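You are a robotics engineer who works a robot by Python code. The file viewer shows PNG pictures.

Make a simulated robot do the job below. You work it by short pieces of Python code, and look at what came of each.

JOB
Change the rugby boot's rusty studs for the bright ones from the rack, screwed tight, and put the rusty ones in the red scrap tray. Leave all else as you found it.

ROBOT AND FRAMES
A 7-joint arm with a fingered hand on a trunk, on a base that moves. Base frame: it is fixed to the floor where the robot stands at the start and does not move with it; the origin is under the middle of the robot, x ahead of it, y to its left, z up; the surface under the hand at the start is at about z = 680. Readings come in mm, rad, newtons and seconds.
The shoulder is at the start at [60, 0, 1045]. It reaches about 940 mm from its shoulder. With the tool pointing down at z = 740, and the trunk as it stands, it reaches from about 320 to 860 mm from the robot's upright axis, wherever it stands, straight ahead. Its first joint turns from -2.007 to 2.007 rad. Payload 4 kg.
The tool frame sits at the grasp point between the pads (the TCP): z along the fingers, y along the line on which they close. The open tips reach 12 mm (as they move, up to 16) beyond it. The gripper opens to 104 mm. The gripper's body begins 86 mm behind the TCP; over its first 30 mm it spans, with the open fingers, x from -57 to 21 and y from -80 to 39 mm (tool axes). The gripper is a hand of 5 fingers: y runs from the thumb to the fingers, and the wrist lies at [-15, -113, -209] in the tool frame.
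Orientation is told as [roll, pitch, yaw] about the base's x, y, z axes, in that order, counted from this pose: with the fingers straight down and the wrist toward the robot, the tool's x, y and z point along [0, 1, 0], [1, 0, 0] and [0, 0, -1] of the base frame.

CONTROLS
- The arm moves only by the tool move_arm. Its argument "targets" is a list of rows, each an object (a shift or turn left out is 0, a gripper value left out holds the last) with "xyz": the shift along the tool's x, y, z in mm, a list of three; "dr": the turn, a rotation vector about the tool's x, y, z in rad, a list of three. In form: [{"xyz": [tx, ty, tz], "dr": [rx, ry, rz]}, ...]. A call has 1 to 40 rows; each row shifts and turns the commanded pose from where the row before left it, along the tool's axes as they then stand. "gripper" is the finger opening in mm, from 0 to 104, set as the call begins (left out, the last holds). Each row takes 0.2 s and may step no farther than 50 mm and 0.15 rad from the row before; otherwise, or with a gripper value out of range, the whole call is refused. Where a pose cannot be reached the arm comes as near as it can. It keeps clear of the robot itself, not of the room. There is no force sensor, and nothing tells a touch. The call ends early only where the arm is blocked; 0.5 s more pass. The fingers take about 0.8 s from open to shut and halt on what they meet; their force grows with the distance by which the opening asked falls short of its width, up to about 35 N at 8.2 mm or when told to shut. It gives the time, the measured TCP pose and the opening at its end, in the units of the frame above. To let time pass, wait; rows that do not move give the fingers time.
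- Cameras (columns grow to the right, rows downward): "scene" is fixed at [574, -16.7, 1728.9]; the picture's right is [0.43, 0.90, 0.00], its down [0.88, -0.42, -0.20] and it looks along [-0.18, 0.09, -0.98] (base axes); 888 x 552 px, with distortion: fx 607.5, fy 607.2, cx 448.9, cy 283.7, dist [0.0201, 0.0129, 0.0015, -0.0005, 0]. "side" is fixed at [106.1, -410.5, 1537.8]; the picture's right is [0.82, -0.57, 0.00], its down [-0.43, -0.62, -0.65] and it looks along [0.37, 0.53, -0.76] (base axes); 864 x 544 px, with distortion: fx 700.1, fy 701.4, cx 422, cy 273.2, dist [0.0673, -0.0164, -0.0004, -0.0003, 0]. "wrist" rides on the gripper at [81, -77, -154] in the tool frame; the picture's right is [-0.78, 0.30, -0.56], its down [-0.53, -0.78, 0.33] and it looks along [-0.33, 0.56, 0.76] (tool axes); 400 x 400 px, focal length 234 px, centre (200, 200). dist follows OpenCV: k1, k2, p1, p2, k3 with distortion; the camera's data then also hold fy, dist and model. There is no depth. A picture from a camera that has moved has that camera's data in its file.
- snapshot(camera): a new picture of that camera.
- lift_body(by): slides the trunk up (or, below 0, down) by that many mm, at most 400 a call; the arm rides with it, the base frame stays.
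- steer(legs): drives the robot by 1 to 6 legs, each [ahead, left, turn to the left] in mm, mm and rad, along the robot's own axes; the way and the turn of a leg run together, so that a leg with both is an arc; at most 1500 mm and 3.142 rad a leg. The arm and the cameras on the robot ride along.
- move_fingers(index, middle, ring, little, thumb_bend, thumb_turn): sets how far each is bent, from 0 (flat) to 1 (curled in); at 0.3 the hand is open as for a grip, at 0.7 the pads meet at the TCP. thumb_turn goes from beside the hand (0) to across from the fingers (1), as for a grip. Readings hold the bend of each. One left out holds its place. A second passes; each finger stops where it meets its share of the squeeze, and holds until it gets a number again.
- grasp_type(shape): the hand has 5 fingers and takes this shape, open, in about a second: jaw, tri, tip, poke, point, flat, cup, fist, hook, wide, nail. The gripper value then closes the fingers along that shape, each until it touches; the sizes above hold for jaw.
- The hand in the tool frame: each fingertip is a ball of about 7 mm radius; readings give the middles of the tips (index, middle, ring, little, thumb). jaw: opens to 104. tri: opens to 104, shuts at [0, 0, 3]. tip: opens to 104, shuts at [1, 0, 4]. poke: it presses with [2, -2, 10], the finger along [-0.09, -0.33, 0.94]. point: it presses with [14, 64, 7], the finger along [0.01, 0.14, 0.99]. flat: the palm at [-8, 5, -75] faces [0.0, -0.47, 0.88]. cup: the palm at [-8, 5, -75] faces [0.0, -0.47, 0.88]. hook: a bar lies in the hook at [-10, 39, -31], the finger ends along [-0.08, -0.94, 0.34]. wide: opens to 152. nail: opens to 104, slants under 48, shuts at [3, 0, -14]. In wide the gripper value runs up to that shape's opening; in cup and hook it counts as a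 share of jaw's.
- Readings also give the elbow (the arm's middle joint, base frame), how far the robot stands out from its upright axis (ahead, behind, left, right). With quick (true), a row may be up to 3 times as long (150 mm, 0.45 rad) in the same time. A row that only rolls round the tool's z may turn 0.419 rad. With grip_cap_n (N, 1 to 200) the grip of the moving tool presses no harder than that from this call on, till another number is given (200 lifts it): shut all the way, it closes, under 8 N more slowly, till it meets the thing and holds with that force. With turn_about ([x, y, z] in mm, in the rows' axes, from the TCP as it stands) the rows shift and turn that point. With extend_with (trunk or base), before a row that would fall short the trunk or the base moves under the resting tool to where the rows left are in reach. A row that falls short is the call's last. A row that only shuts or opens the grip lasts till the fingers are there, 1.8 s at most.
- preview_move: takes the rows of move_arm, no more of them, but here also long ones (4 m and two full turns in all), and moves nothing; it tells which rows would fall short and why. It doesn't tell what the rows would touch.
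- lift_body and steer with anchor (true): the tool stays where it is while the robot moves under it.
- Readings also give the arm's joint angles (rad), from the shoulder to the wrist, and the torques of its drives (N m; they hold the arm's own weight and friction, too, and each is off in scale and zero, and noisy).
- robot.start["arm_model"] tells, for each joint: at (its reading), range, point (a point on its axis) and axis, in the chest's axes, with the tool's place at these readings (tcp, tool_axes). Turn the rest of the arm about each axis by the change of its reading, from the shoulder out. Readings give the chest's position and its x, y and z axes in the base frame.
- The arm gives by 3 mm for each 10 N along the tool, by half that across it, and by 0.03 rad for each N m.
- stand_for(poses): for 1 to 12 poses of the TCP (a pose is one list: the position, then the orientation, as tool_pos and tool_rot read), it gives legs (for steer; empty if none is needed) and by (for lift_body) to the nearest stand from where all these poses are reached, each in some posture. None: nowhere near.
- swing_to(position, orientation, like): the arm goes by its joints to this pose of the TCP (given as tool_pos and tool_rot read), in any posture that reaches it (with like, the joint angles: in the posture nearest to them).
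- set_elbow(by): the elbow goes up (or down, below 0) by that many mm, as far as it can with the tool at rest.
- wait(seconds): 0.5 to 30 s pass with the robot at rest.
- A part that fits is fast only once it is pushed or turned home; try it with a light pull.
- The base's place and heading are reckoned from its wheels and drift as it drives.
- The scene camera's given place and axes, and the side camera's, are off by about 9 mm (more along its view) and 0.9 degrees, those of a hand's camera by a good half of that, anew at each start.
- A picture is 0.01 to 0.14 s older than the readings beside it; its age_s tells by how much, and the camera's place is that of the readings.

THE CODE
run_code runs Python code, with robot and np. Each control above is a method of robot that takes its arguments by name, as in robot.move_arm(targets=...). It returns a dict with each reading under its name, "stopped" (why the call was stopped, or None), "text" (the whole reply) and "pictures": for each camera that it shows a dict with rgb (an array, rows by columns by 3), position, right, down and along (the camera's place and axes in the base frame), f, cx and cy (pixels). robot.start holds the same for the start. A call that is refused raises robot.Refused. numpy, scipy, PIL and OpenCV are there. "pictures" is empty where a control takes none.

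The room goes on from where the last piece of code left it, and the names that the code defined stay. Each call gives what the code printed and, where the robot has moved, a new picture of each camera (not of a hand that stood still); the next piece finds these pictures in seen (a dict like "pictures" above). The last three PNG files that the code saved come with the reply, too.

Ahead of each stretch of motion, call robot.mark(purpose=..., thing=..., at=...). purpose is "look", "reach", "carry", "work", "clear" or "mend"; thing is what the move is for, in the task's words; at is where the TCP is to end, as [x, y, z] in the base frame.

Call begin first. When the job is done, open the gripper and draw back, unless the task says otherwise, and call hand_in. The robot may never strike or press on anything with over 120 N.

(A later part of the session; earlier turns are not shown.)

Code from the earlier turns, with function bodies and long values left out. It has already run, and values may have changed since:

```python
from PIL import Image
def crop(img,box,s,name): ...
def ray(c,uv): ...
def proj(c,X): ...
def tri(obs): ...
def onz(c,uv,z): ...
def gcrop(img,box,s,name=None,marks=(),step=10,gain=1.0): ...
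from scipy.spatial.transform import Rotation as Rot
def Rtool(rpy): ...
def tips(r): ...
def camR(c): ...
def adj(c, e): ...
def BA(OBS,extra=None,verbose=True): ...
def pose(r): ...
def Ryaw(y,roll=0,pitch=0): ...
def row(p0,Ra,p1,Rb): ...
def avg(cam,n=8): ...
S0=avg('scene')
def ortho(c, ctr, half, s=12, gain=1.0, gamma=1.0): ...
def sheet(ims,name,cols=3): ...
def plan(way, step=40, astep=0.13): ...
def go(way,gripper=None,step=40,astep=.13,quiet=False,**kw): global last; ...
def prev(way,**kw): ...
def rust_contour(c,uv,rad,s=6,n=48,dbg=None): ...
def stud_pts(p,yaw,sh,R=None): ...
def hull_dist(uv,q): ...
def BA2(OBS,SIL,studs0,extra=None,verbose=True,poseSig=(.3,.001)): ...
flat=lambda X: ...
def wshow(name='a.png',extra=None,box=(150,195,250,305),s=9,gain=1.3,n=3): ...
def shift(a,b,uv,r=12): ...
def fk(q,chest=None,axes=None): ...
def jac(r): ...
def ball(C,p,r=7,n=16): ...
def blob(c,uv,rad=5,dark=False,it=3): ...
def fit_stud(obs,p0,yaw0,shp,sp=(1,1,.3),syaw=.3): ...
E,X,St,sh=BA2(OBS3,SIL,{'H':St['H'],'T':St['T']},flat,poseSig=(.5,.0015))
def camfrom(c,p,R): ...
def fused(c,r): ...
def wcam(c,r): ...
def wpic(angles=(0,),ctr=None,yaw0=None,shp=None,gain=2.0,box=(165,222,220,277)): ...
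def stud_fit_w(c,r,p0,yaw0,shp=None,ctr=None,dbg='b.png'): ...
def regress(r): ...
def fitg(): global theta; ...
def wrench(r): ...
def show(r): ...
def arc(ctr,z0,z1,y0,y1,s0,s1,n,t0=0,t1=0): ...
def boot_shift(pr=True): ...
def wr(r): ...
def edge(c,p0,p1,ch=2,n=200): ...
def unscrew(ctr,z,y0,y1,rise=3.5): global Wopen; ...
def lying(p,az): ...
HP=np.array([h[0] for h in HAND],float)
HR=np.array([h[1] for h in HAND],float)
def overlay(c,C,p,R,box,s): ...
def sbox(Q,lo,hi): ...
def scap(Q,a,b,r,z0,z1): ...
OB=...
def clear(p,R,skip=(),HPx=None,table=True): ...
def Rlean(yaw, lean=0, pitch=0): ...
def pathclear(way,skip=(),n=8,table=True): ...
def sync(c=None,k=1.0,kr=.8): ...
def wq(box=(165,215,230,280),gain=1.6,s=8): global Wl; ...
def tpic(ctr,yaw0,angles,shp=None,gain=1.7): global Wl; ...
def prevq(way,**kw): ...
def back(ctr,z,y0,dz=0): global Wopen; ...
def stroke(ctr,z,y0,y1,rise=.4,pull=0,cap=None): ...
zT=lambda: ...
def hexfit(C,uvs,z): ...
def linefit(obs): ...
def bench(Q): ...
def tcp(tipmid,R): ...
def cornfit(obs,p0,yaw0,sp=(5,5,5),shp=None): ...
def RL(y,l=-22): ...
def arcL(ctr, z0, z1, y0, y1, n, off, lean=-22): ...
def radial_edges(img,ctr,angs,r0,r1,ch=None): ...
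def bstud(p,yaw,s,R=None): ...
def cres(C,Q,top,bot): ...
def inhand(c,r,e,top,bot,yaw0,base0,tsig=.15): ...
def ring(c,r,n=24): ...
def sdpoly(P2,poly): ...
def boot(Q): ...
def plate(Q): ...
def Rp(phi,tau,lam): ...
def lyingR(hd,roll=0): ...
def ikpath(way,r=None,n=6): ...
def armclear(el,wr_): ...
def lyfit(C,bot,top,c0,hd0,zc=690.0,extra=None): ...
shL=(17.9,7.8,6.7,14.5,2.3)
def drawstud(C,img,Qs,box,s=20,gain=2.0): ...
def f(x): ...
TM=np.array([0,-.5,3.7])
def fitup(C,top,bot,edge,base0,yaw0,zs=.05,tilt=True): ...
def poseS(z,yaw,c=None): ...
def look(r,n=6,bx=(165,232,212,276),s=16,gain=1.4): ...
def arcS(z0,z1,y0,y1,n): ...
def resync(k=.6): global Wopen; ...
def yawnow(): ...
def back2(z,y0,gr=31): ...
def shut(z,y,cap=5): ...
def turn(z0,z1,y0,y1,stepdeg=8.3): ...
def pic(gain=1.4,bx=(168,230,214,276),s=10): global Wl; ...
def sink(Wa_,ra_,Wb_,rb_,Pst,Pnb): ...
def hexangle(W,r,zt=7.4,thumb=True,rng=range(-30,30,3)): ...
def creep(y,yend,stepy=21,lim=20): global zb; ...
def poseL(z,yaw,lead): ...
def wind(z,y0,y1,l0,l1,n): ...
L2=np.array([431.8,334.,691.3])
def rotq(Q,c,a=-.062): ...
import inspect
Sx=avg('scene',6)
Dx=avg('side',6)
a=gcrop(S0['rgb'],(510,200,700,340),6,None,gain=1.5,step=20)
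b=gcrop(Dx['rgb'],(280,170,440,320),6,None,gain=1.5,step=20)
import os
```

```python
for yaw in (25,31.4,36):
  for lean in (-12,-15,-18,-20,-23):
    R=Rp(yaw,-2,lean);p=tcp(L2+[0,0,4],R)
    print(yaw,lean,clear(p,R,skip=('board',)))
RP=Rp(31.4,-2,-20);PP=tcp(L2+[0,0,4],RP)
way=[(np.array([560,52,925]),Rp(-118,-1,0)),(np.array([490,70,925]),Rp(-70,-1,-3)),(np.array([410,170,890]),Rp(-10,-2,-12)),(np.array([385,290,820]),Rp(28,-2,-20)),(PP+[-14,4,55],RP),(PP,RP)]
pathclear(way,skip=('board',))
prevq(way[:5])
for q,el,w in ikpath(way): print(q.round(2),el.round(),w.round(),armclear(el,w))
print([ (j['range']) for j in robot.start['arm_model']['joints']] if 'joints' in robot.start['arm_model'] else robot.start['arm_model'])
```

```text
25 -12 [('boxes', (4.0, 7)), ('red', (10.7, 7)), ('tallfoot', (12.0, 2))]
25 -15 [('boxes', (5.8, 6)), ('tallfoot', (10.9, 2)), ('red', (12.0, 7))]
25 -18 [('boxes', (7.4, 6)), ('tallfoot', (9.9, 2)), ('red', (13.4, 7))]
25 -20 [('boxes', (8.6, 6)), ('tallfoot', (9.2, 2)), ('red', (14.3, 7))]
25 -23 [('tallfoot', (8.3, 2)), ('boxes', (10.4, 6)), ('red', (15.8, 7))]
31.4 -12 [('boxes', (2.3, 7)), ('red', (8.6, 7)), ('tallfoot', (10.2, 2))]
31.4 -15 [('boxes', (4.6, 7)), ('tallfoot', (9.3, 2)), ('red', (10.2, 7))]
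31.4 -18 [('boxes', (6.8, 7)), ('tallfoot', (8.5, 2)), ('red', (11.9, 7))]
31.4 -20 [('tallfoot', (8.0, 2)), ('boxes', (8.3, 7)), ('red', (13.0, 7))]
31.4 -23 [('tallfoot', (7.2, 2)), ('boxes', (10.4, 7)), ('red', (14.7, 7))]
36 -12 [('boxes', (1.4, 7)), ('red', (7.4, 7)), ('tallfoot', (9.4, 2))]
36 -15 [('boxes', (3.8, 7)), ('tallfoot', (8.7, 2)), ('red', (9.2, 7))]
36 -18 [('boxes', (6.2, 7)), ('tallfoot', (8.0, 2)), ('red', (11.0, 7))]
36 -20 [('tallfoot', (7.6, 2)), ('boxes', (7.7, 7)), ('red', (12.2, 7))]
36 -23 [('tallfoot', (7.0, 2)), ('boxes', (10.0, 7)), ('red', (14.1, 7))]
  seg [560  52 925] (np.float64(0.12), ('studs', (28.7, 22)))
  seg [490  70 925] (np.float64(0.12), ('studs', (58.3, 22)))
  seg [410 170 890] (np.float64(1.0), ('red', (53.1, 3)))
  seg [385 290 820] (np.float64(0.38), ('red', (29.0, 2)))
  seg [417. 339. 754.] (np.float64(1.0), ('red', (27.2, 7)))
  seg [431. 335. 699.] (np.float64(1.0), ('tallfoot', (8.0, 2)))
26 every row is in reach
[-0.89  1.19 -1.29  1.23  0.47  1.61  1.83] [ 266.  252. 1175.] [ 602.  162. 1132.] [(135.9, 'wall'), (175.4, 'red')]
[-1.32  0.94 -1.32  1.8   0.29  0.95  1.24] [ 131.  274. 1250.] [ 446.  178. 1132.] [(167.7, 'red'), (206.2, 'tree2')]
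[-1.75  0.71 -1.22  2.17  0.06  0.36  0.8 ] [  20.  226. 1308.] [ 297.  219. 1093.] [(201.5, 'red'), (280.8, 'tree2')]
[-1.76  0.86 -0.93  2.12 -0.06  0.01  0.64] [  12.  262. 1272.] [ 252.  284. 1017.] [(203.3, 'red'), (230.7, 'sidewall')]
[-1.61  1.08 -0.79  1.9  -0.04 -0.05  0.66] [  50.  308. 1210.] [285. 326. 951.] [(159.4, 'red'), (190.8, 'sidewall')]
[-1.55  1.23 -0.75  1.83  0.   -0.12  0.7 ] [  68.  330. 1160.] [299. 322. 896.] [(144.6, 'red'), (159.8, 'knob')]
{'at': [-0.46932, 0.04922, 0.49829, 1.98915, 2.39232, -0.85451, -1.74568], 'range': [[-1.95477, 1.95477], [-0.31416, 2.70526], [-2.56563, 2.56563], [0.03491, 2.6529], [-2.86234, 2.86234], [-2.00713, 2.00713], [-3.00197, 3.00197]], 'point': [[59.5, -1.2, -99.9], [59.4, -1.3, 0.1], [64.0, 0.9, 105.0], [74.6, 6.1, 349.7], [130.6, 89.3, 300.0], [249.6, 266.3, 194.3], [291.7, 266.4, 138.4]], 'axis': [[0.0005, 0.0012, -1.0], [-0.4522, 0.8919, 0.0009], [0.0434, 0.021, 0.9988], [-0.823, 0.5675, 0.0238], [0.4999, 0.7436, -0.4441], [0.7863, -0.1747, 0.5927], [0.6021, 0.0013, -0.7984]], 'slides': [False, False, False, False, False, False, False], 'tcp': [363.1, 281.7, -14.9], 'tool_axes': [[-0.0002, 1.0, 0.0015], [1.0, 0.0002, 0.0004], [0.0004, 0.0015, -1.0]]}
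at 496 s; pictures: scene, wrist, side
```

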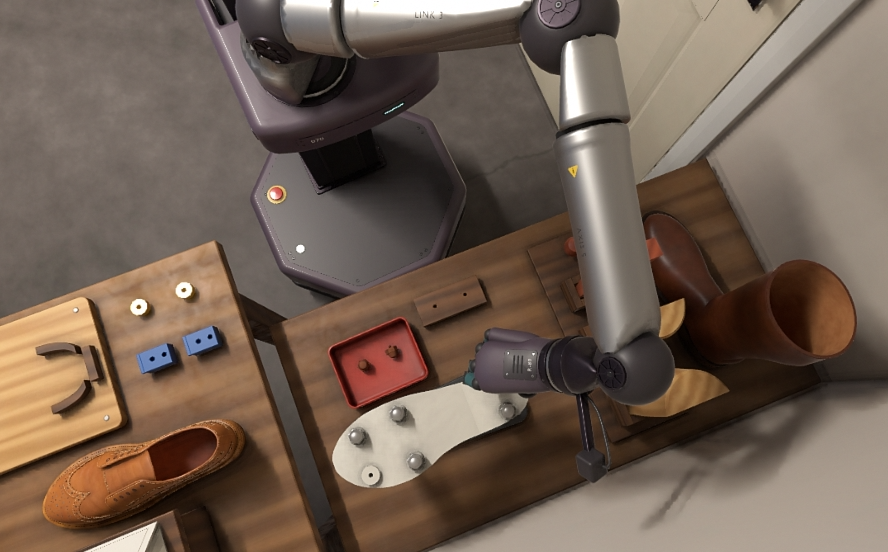

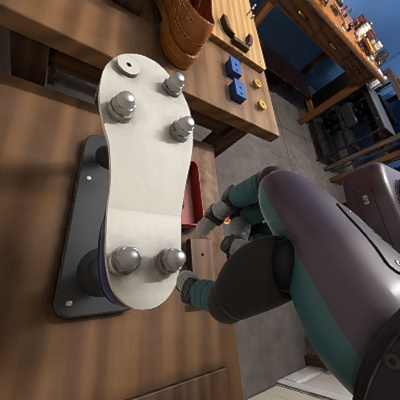

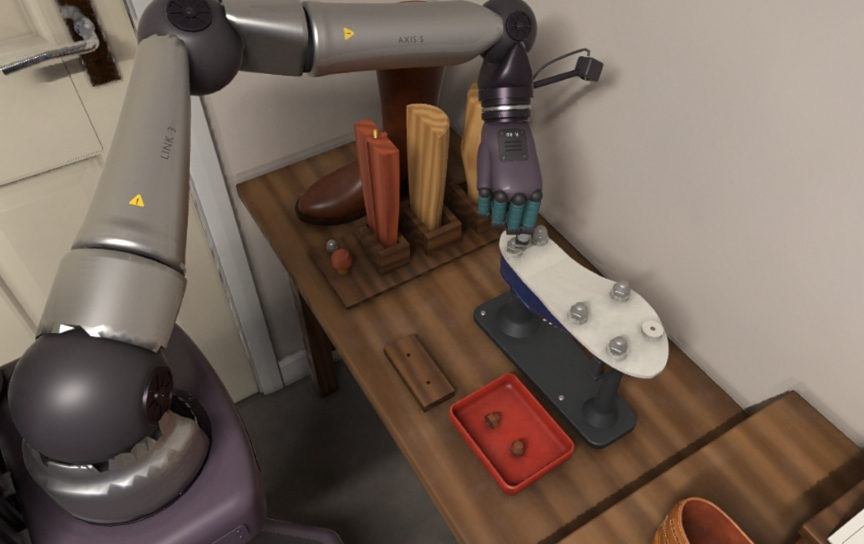

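```python
RP=Rp(30.5,-2,-19);PP=tcp(L2+[0,0,4],RP)
robot.mark(purpose='reach',thing='second bright stud',at=PP.round().tolist())
way=[(np.array([560,52,922]),Rp(-116,-1,0)),(np.array([490,75,922]),Rp(-70,-1,-3)),(np.array([410,175,885]),Rp(-10,-2,-12)),(np.array([390,290,815]),Rp(27,-2,-19)),(PP+[-12,3,50],RP,30)]
pathclear(way,skip=('board',))
r=go(way,grip_cap_n=4)
Wh=avg('wrist',6);Dh=avg('side',4);Sh=avg('scene',4)
sync(Wh)
C=wcam(Wh,r);uv=proj(C,L2+[0,0,8])[0];print(uv)
bx=(int(uv[0])-25,int(uv[1])-25,int(uv[0])+25,int(uv[1])+25)
sheet([drawstud(C,Wh['rgb'],[bstud(L2,np.radians(31.4),shL)],bx,16,1.8),gcrop(Wh['rgb'],bx,16,None,gain=1.8,step=5)],'h1.png',2)
```

```text
seg [560  52 922] (np.float64(0.12), ('studs', (28.5, 22)))
  seg [490  75 922] (np.float64(0.12), ('studs', (56.8, 22)))
  seg [410 175 885] (np.float64(1.0), ('red', (49.0, 3)))
  seg [390 290 815] (np.float64(0.38), ('red', (26.7, 2)))
  seg [420. 338. 749.] (np.float64(1.0), ('red', (24.8, 7)))
t 501.5 pos [417.6, 337.1, 750.4] yaw 30.4 w 36.3 stop None
  meas-cmd(tool) [-0.55 -2.17 -1.57] [-2.  -1.3 -2.4] tips [0.6, 23.7, 4.5] [-0.2, -24.9, 1.5]
   F(tool) [1.2 0.7 2.1]  Tz(up) 0.04 res [-0.3  0.4 -0.2  0.1  0.2 -0.  -0. ] q [-1.593, 1.077, -0.785, 1.911, -0.037, -0.056, 0.682]
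wrist diff 2.6067229166666666
side diff 0.8405827319353667
scene diff 0.7988212397179788
sync [-1.66 -1.3   1.56] [-3.7 -2.1 -2.9]
[164.24 246.88]
at 502 s; pictures: scene, wrist, side, h1.png
```

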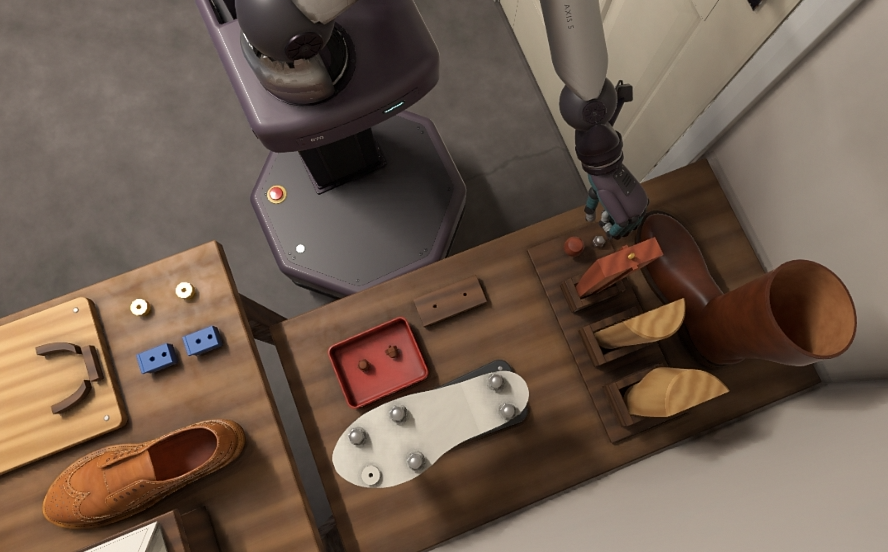

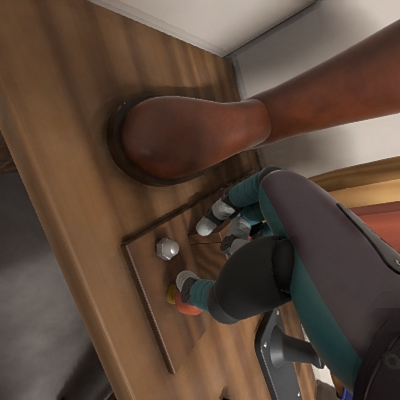

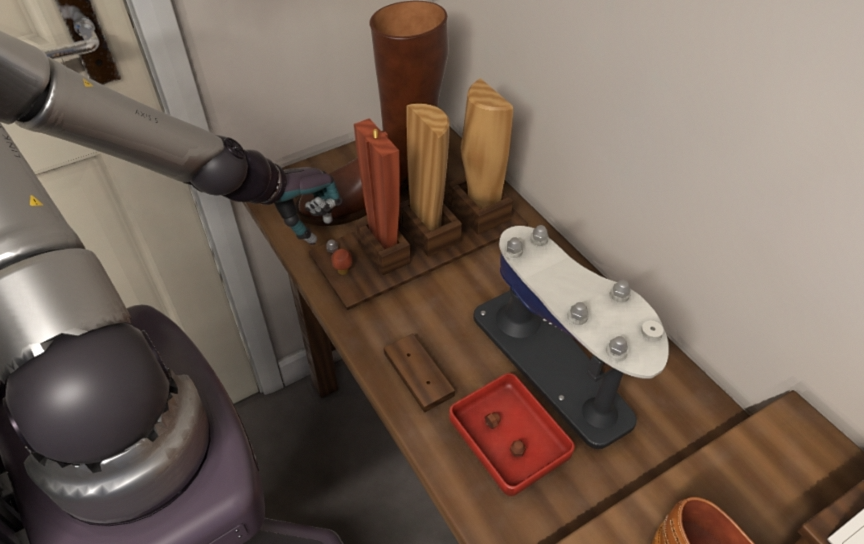

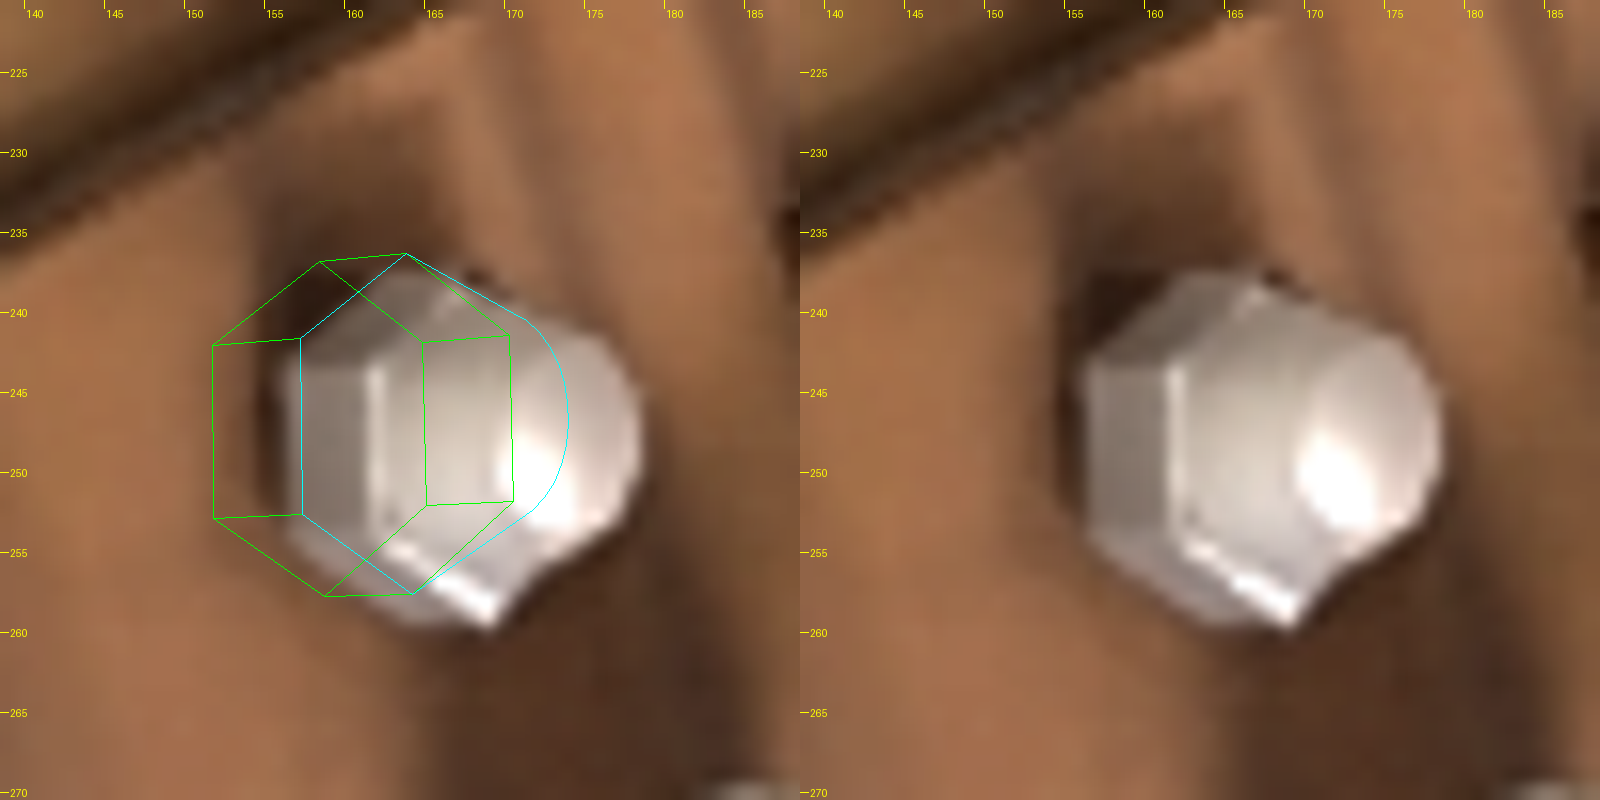

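```python
top=[(161.9,243.4),(162.1,253.9),(169.2,259.4),(168.3,238.0)];bot=[(156.3,243.4),(156.5,254.2),(163.5,259.3),(162.6,237.6)]
edge=radial_edges(Wh['rgb'],(171,247.5),[-45,-30,-15,0,15,30,45],5,10);print(edge.round(1))
for z in (691.3,694,697):
    x,Rr=fitup(C,top,bot,edge,np.array([433,331,z]),31.4,tilt=False)
Cs=adj(Sh,E['scene']);Cd=adj(Dh,E['side'])
def both(P,yaw):
    Q=bstud(P,np.radians(yaw),shL)
    return [drawstud(Cs,Sh['rgb'],[Q],(584,226,614,256),26,1.6),drawstud(Cd,Dh['rgb'],[Q],(316,230,346,260),26,1.6)]
sheet(both(x[:3],np.degrees(x[3]))+both(L2,31.4),'h2.png',2)
# the board's corner from wrist and scene
print(gcrop(Wh['rgb'],(110,230,150,270),20,'h3.png',gain=1.8,step=5).size)
```

```text
[[176.3 242.2]
 [177.4 243.8]
 [178.3 245.5]
 [178.5 247.5]
 [178.5 249.5]
 [177.7 251.4]
 [176.7 253.2]]
base [436.65 329.7  691.3 ] flats 32.2 axis [  0.   0. 100.] rms 0.69
base [434.18 331.02 694.  ] flats 32.2 axis [ -0.   0. 100.] rms 0.53
base [431.45 332.48 697.  ] flats 32.2 axis [ -0.  -0. 100.] rms 0.61
(800, 800)
at 502 s; pictures: h2.png, h3.png
```

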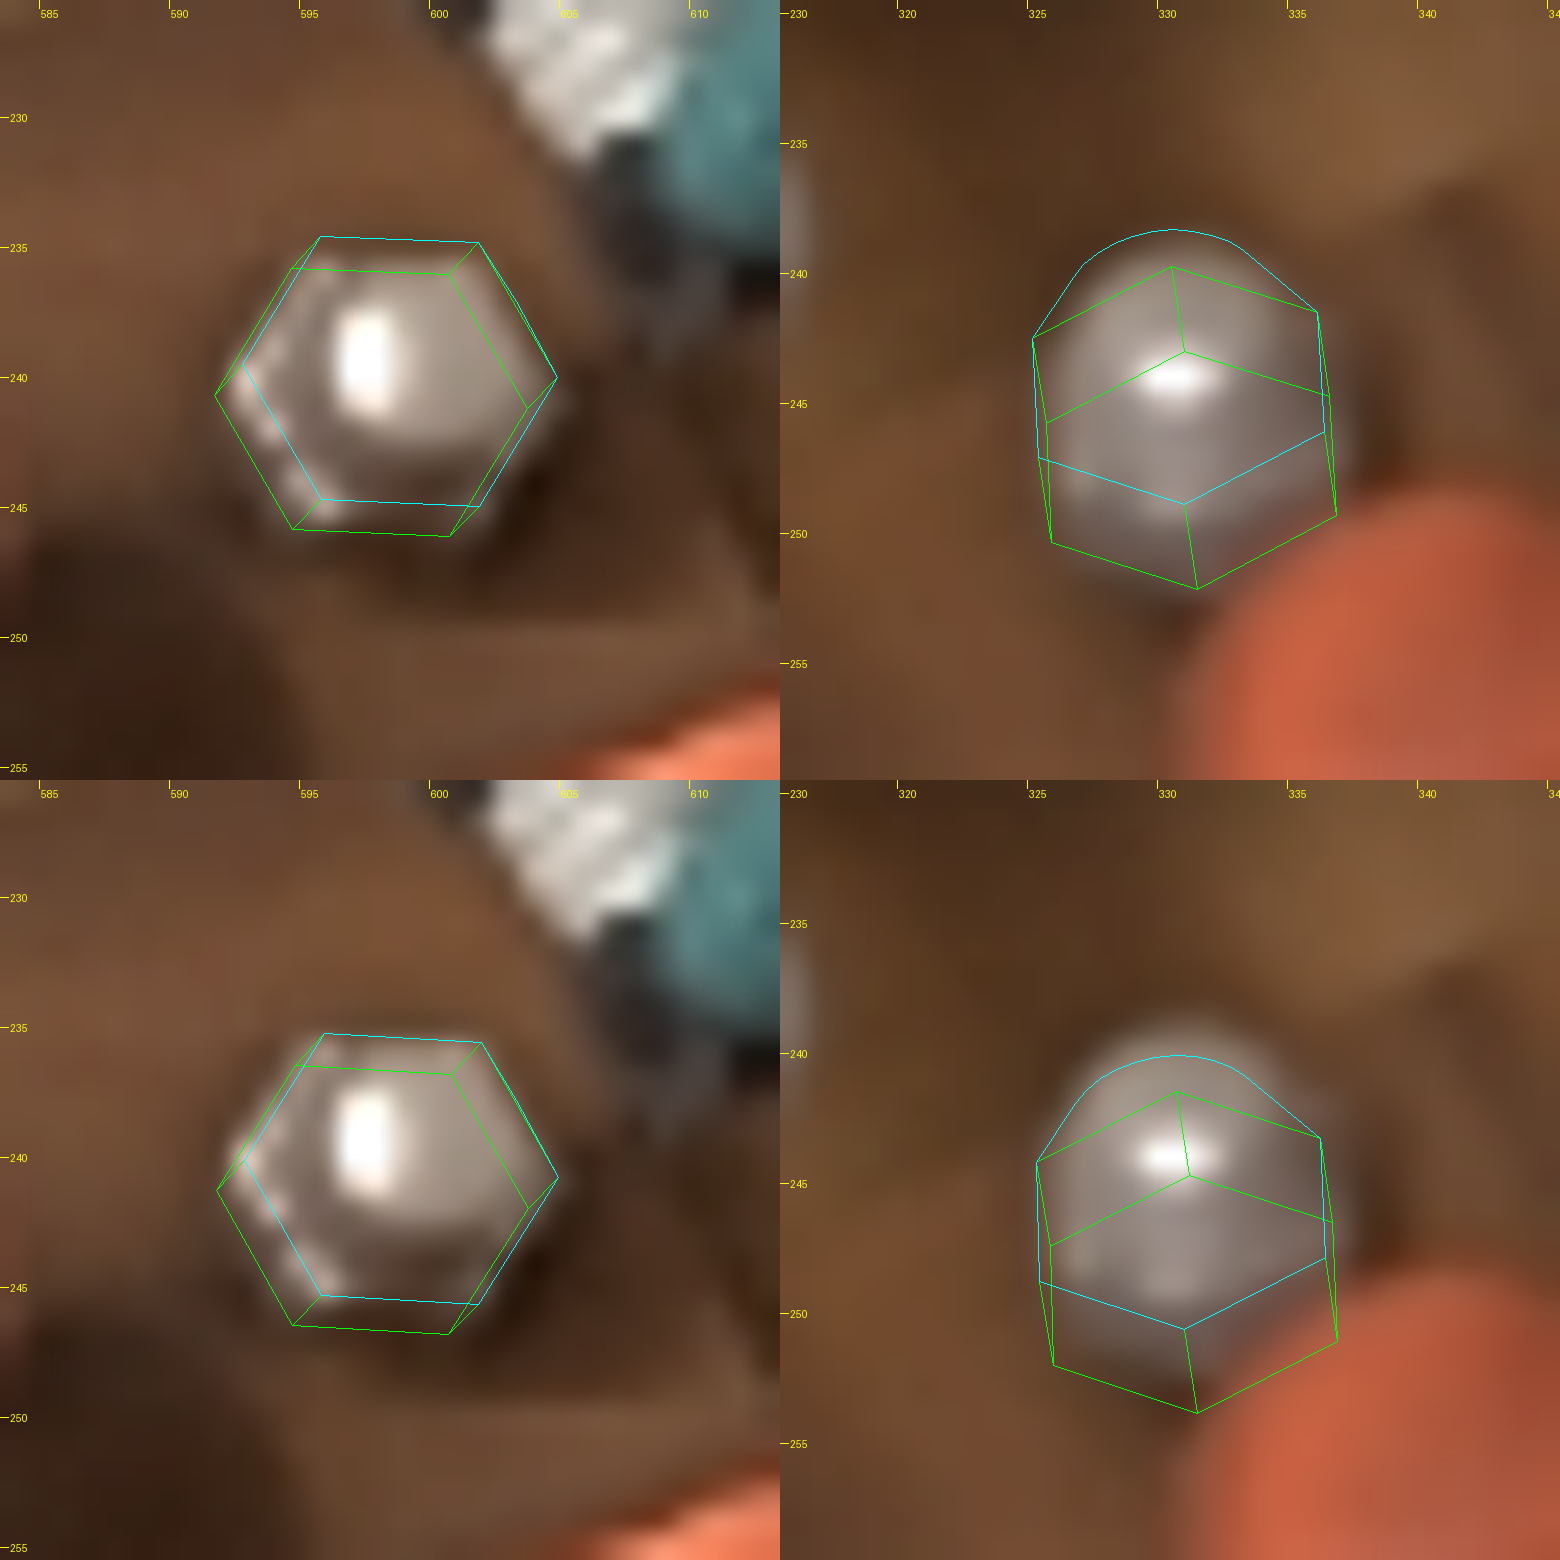

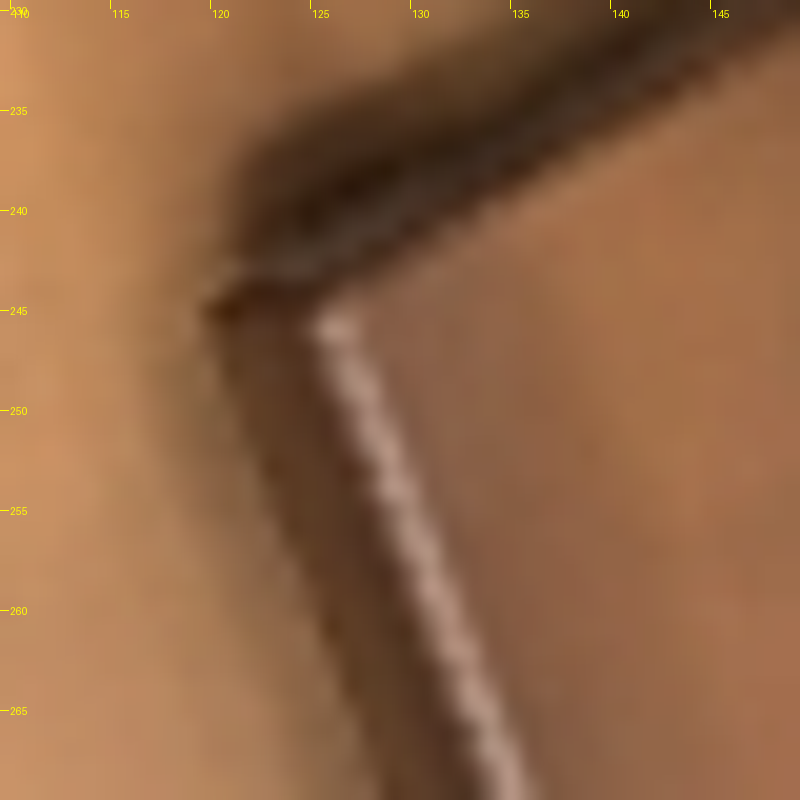

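```python
Pb=onz(C,(119.7,244.8),680);o_,d_=ray(C,(125.4,244.8));t_=((Pb-o_)[:2]@d_[:2])/(d_[:2]@d_[:2]);print(Pb,o_+t_*d_)
C_h2=C;obs_h2=(C,top,bot,edge)
L2=np.array([433.9,331.2,694.2]);RP=Rp(32,-2,-19);PP=tcp(L2+[0,0,4],RP)
print(clear(PP,RP,skip=('board',)))
way=[(PP+[-2,1,22],RP,20),(PP+[0,0,1.0],RP,11)]
pathclear(way,skip=('board',))
r=go(way)
Wn=avg('wrist',8);sync(Wn)
C=wcam(Wn,r);uv=proj(C,L2+[0,0,8])[0];print(uv)
bx=(165,220,225,282)
sheet([drawstud(C,Wn['rgb'],[bstud(L2,np.radians(32.2),shL)],bx,15,1.8),gcrop(Wn['rgb'],bx,15,None,gain=1.8,step=5)],'h4.png',2)
```

```text
[400.87 355.06 680.  ] [400.69 354.69 688.51]
[('boxes', (6.5, 6)), ('tallfoot', (9.7, 2)), ('red', (10.0, 7))]
  seg [432. 333. 724.] (np.float64(1.0), ('tallfoot', (10.3, 2)))
  seg [434. 332. 703.] (np.float64(1.0), ('boxes', (6.6, 6)))
t 502.8 pos [433.4, 335.3, 703.0] yaw 31.7 w 36.6 stop None
  meas-cmd(tool) [ 2.33  1.37 -1.05] [ 2.7  6.3 -4.3] tips [0.6, 23.7, 4.5] [-0.2, -24.9, 1.5]
   F(tool) [1.4 2.5 8.8]  Tz(up) -0.03 res [ 0.1 -0.3  0.3 -0.3  0.1  0.1 -0. ] q [-1.511, 1.201, -0.73, 1.848, -0.019, -0.154, 0.686]
wrist diff 2.3399020833333335
sync [0.31 2.44 0.75] [ 2.6  5.  -3.9]
[197.   253.84]
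at 503 s; pictures: scene, wrist, side, h4.png
```

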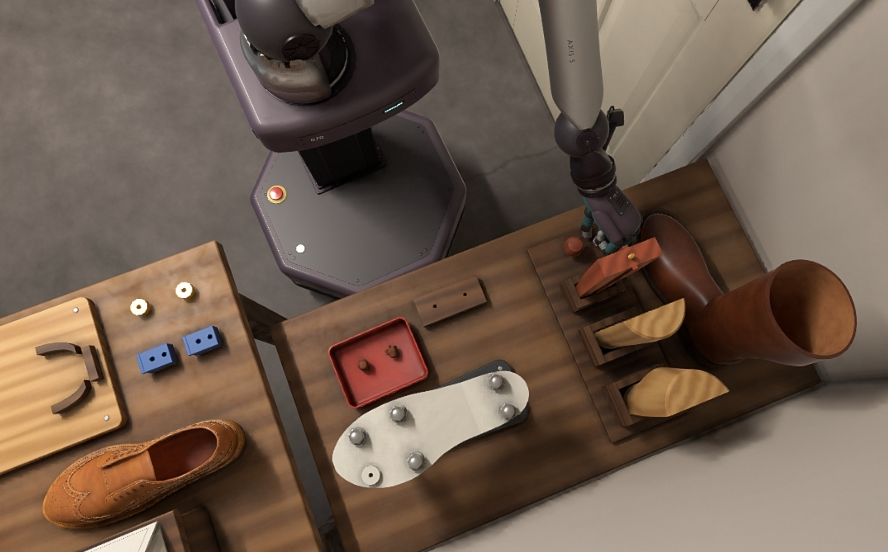

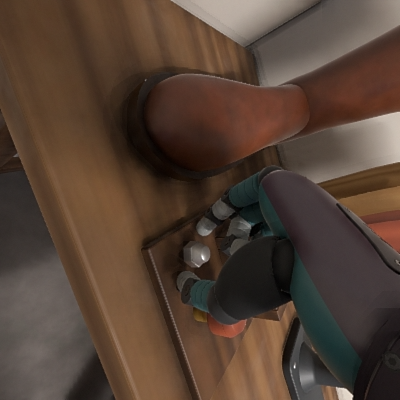

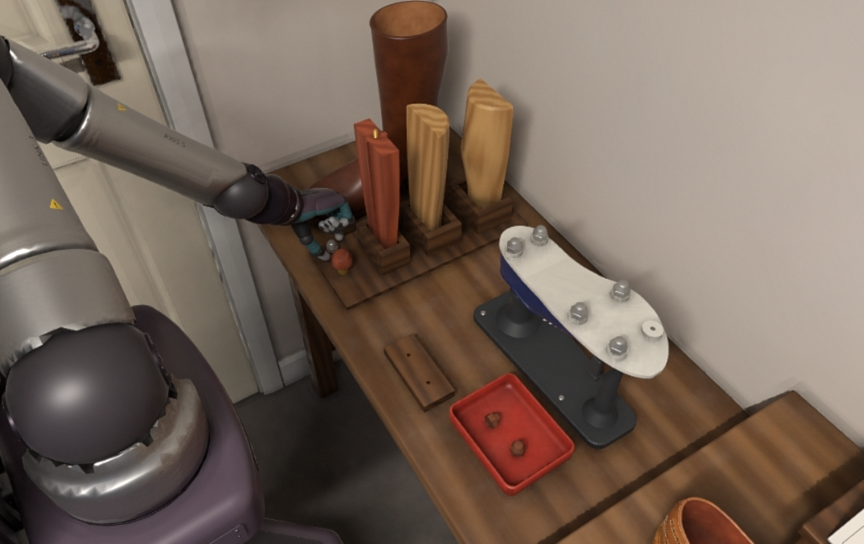

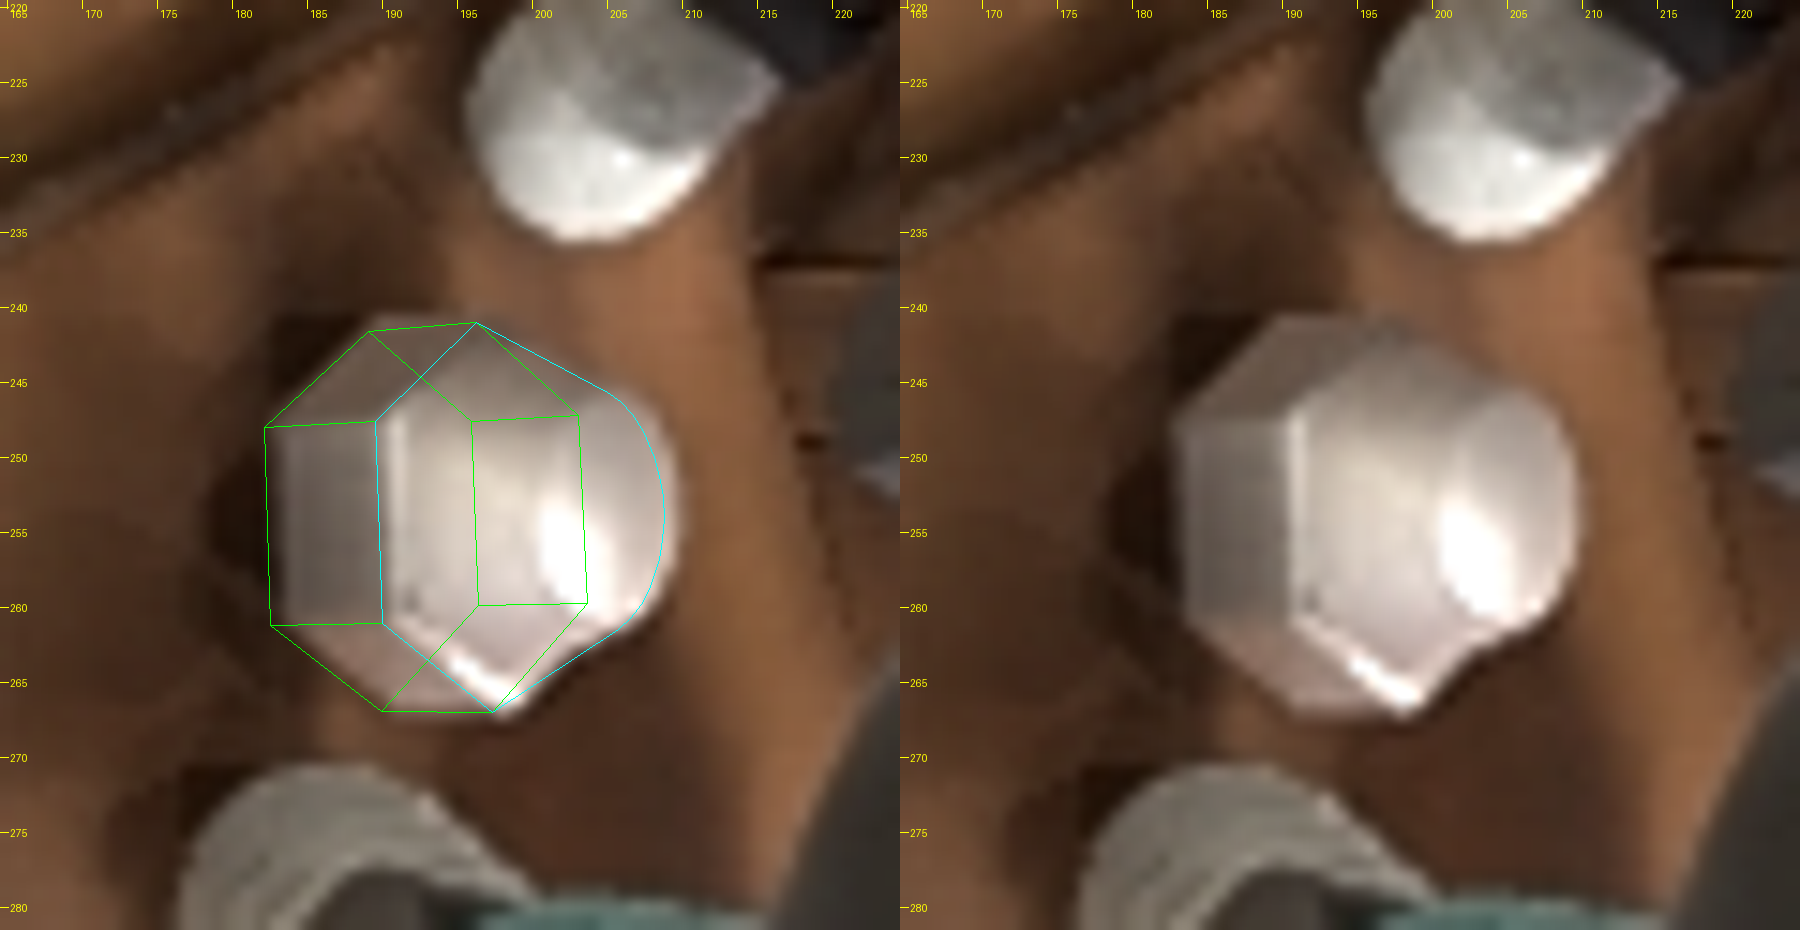

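```python
Dn=avg('side',6);Sn=avg('scene',6)
Cd=adj(Dn,E['side']);Cs=adj(Sn,E['scene']);pf,Rf=fused(Wn,r)
Q=pf+HP@Rf.T
ims=[gcrop(Dn['rgb'],(290,170,410,290),7,None,gain=1.9,step=10,marks=proj(Cd,Q[:14])),gcrop(Sn['rgb'],(555,180,675,300),7,None,gain=1.9,step=10,marks=proj(Cs,Q[:14]))]
sheet(ims,'h5.png',2)
for nm,uv in (('red top',(376,135)),('red mid',(385,200)),('box',(383,255)),('knob',(341,260)),('toe',(305,210))): print(nm,shift(Dh,Dn,uv,10))
for nm,uv in (('red top',(631,256)),('box',(572,300)),('knob',(573,246))): print(nm,shift(Sh,Sn,uv,8))
print(clear(pf,Rf,skip=('board',)));print(Q[:14].round())
print(r['joint torques'],r['bend'],r['fingertips'])
```

```text
side diff 0.8383487654320988
scene diff 0.7978385994690342
red top (array([-0.01,  0.  ], dtype=float32), 1.0)
red mid None
box (array([ 0.05, -0.01], dtype=float32), 0.994)
knob (array([0.51, 0.55], dtype=float32), 0.978)
toe (array([-2.16,  4.8 ], dtype=float32), 0.4)
red top (array([0.03, 0.  ], dtype=float32), 1.0)
box (array([-0.05,  0.04], dtype=float32), 0.996)
knob (array([-0.25,  0.35], dtype=float32), 0.964)
[('tallfoot', (7.4, 2)), ('boxes', (7.6, 6)), ('red', (9.7, 7))]
[[451. 345. 701.]
 [458. 357. 713.]
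 [461. 369. 729.]
 [447. 373. 749.]
 [430. 374. 768.]
 [457. 350. 732.]
 [462. 335. 742.]
 [464. 321. 755.]
 [439. 356. 775.]
 [445. 339. 785.]
 [445. 320. 796.]
 [425. 338. 749.]
 [429. 325. 763.]
 [434. 316. 772.]]
[0.91, -20.46, -5.06, -2.61, 0.11, -0.07, -0.02] [0.57, 0.93, 0.95, 0.96, 0.55, 1.0] [[0.6, 23.7, 4.5], [-8.5, -4.1, -47.2], [-24.7, -6.4, -55.4], [-36.2, -8.0, -62.5], [-0.2, -24.9, 1.5]]
at 503 s; pictures: h5.png
```

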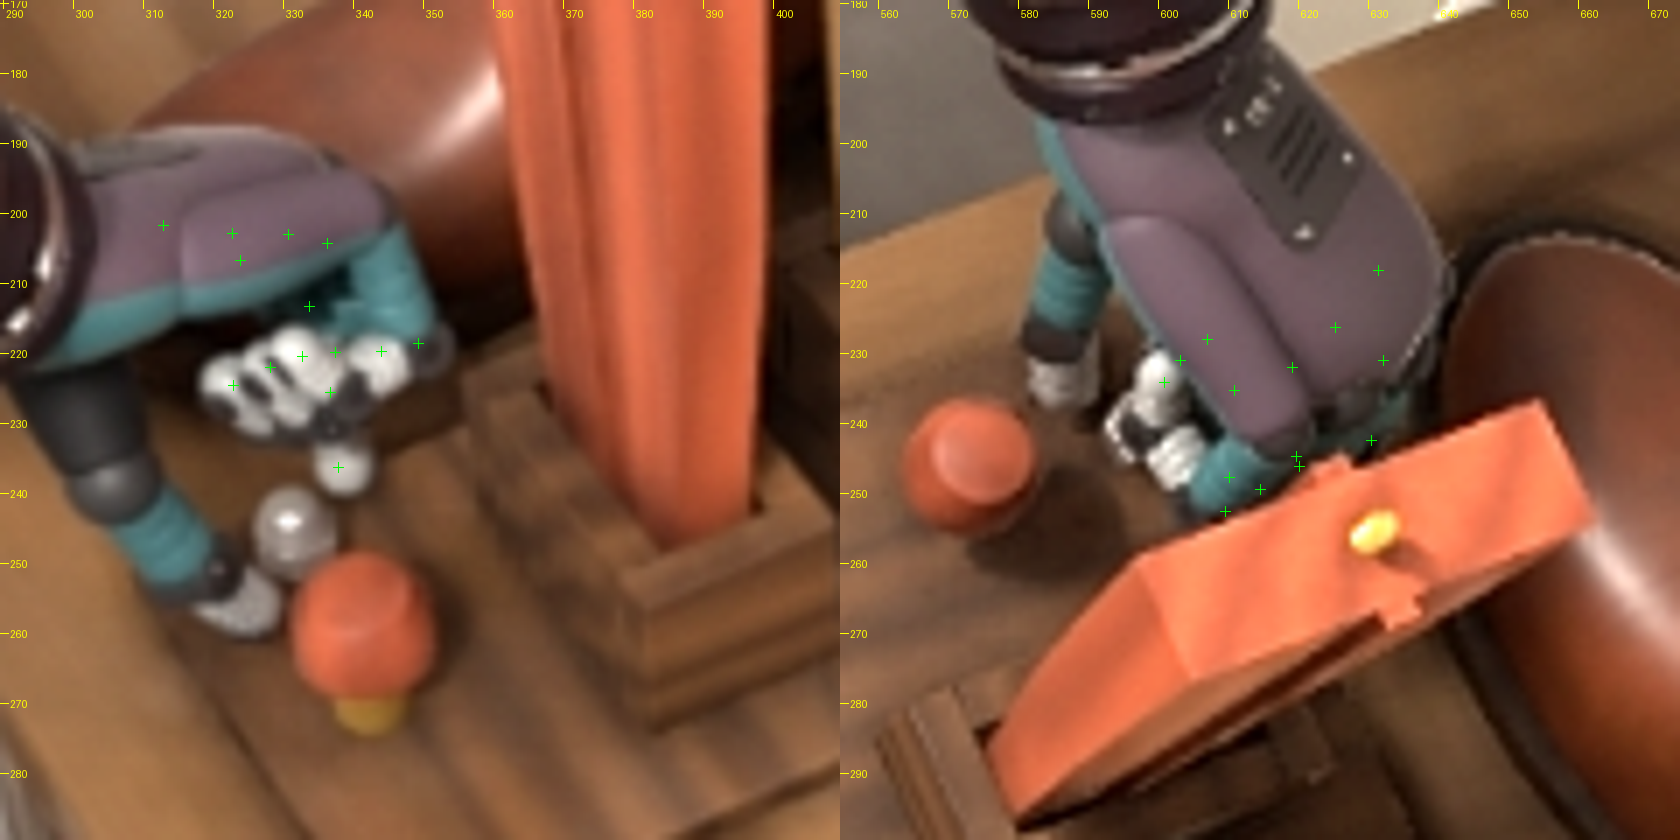

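```python
top=[(190.5,247.4),(190.8,260.9),(198.2,267.0),(197.1,240.7)];bot=[(183.0,247.7),(183.5,261.0),(190.7,266.8),(189.8,240.9)]
edge=radial_edges(Wn['rgb'],(200.5,253.5),[-45,-30,-15,0,15,30,45],7,12);print(edge.round(1))
for z in (692.5,694.2,696):
    x,Rr=fitup(C,top,bot,edge,np.array([433,331,z]),32,tilt=False)
x,Rr=fitup(C,top,bot,edge,np.array([433,331,694.2]),32,tilt=False,zs=50)
x,Rr=fitup(C,top,bot,edge,np.array([433,331,694.2]),32,tilt=True,zs=50)
x,Rr=fitup(*obs_h2,np.array([433,331,694.2]),32,tilt=False,zs=50)
for nm,uvb,uvt in (('corner',None,None),): pass
a=gcrop(Wn['rgb'],(130,235,165,270),20,None,gain=2.2,step=5)
b=gcrop(Sh['rgb'],(555,228,590,263),20,None,gain=1.5,step=5);c=gcrop(Sn['rgb'],(555,228,590,263),20,None,gain=1.5,step=5)
sheet([a,b,c],'h6.png',3)
print('tipmid now',pf+Rf@TM)
```

```text
[[207.4 246.6]
 [208.8 248.7]
 [209.6 251.1]
 [209.6 253.5]
 [209.6 255.9]
 [208.7 258.2]
 [207.4 260.4]]
base [436.98 329.74 692.51] flats 32.4 axis [ -0.  -0. 100.] rms 0.75
base [435.05 330.82 694.2 ] flats 32.5 axis [  0.  -0. 100.] rms 0.44
base [433.01 331.94 696.  ] flats 32.5 axis [  0.  -0. 100.] rms 0.32
base [433.48 331.68 695.58] flats 32.5 axis [  0.  -0. 100.] rms 0.31
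base [433.4  331.78 695.62] flats 32.7 axis [  0.3  -1.  100. ] rms 0.3
base [433.67 331.29 694.56] flats 32.2 axis [ -0.   0. 100.] rms 0.52
tipmid now [434.19 333.65 699.94]
at 503 s; pictures: none, as the robot has not moved
```

```python
L2=np.array([434.15,331.3,695.0]);RP=Rp(32,-2,-20);PP=tcp(L2+[0,0,4],RP)
print(clear(PP,RP,skip=('board',)))
r=go([(PP,RP)])
Wn=avg('wrist',8);pf,Rf=fused(Wn,r);print('tipmid',pf+Rf@TM,'rot err',Rot.from_matrix(Rf@RP.T).as_rotvec()*1000)
C=wcam(Wn,r)
bx=(165,220,225,282)
sheet([drawstud(C,Wn['rgb'],[bstud(L2,np.radians(32.4),shL)],bx,15,1.8),gcrop(Wn['rgb'],bx,15,None,gain=1.8,step=5)],'h7.png',2)
```

```text
[('boxes', (7.1, 6)), ('tallfoot', (9.3, 2)), ('red', (10.4, 7))]
t 503.5 pos [434.5, 332.4, 703.0] yaw 32.3 w 34.3 stop None
  meas-cmd(tool) [-0.66  0.52 -0.29] [0.2 3.6 4.6] tips [0.6, 23.7, 4.5] [-0.4, -23.7, 2.8]
   F(tool) [ 0.8  2.7 13.9]  Tz(up) -0.08 res [-0.7  0.9 -0.3 -0.2  0.2  0.1 -0. ] q [-1.525, 1.21, -0.742, 1.847, -0.017, -0.143, 0.681]
wrist diff 3.64486875
tipmid [435.15 332.24 699.95] rot err [0.86 3.   4.66]
at 504 s; pictures: scene, wrist, side, h7.png
```

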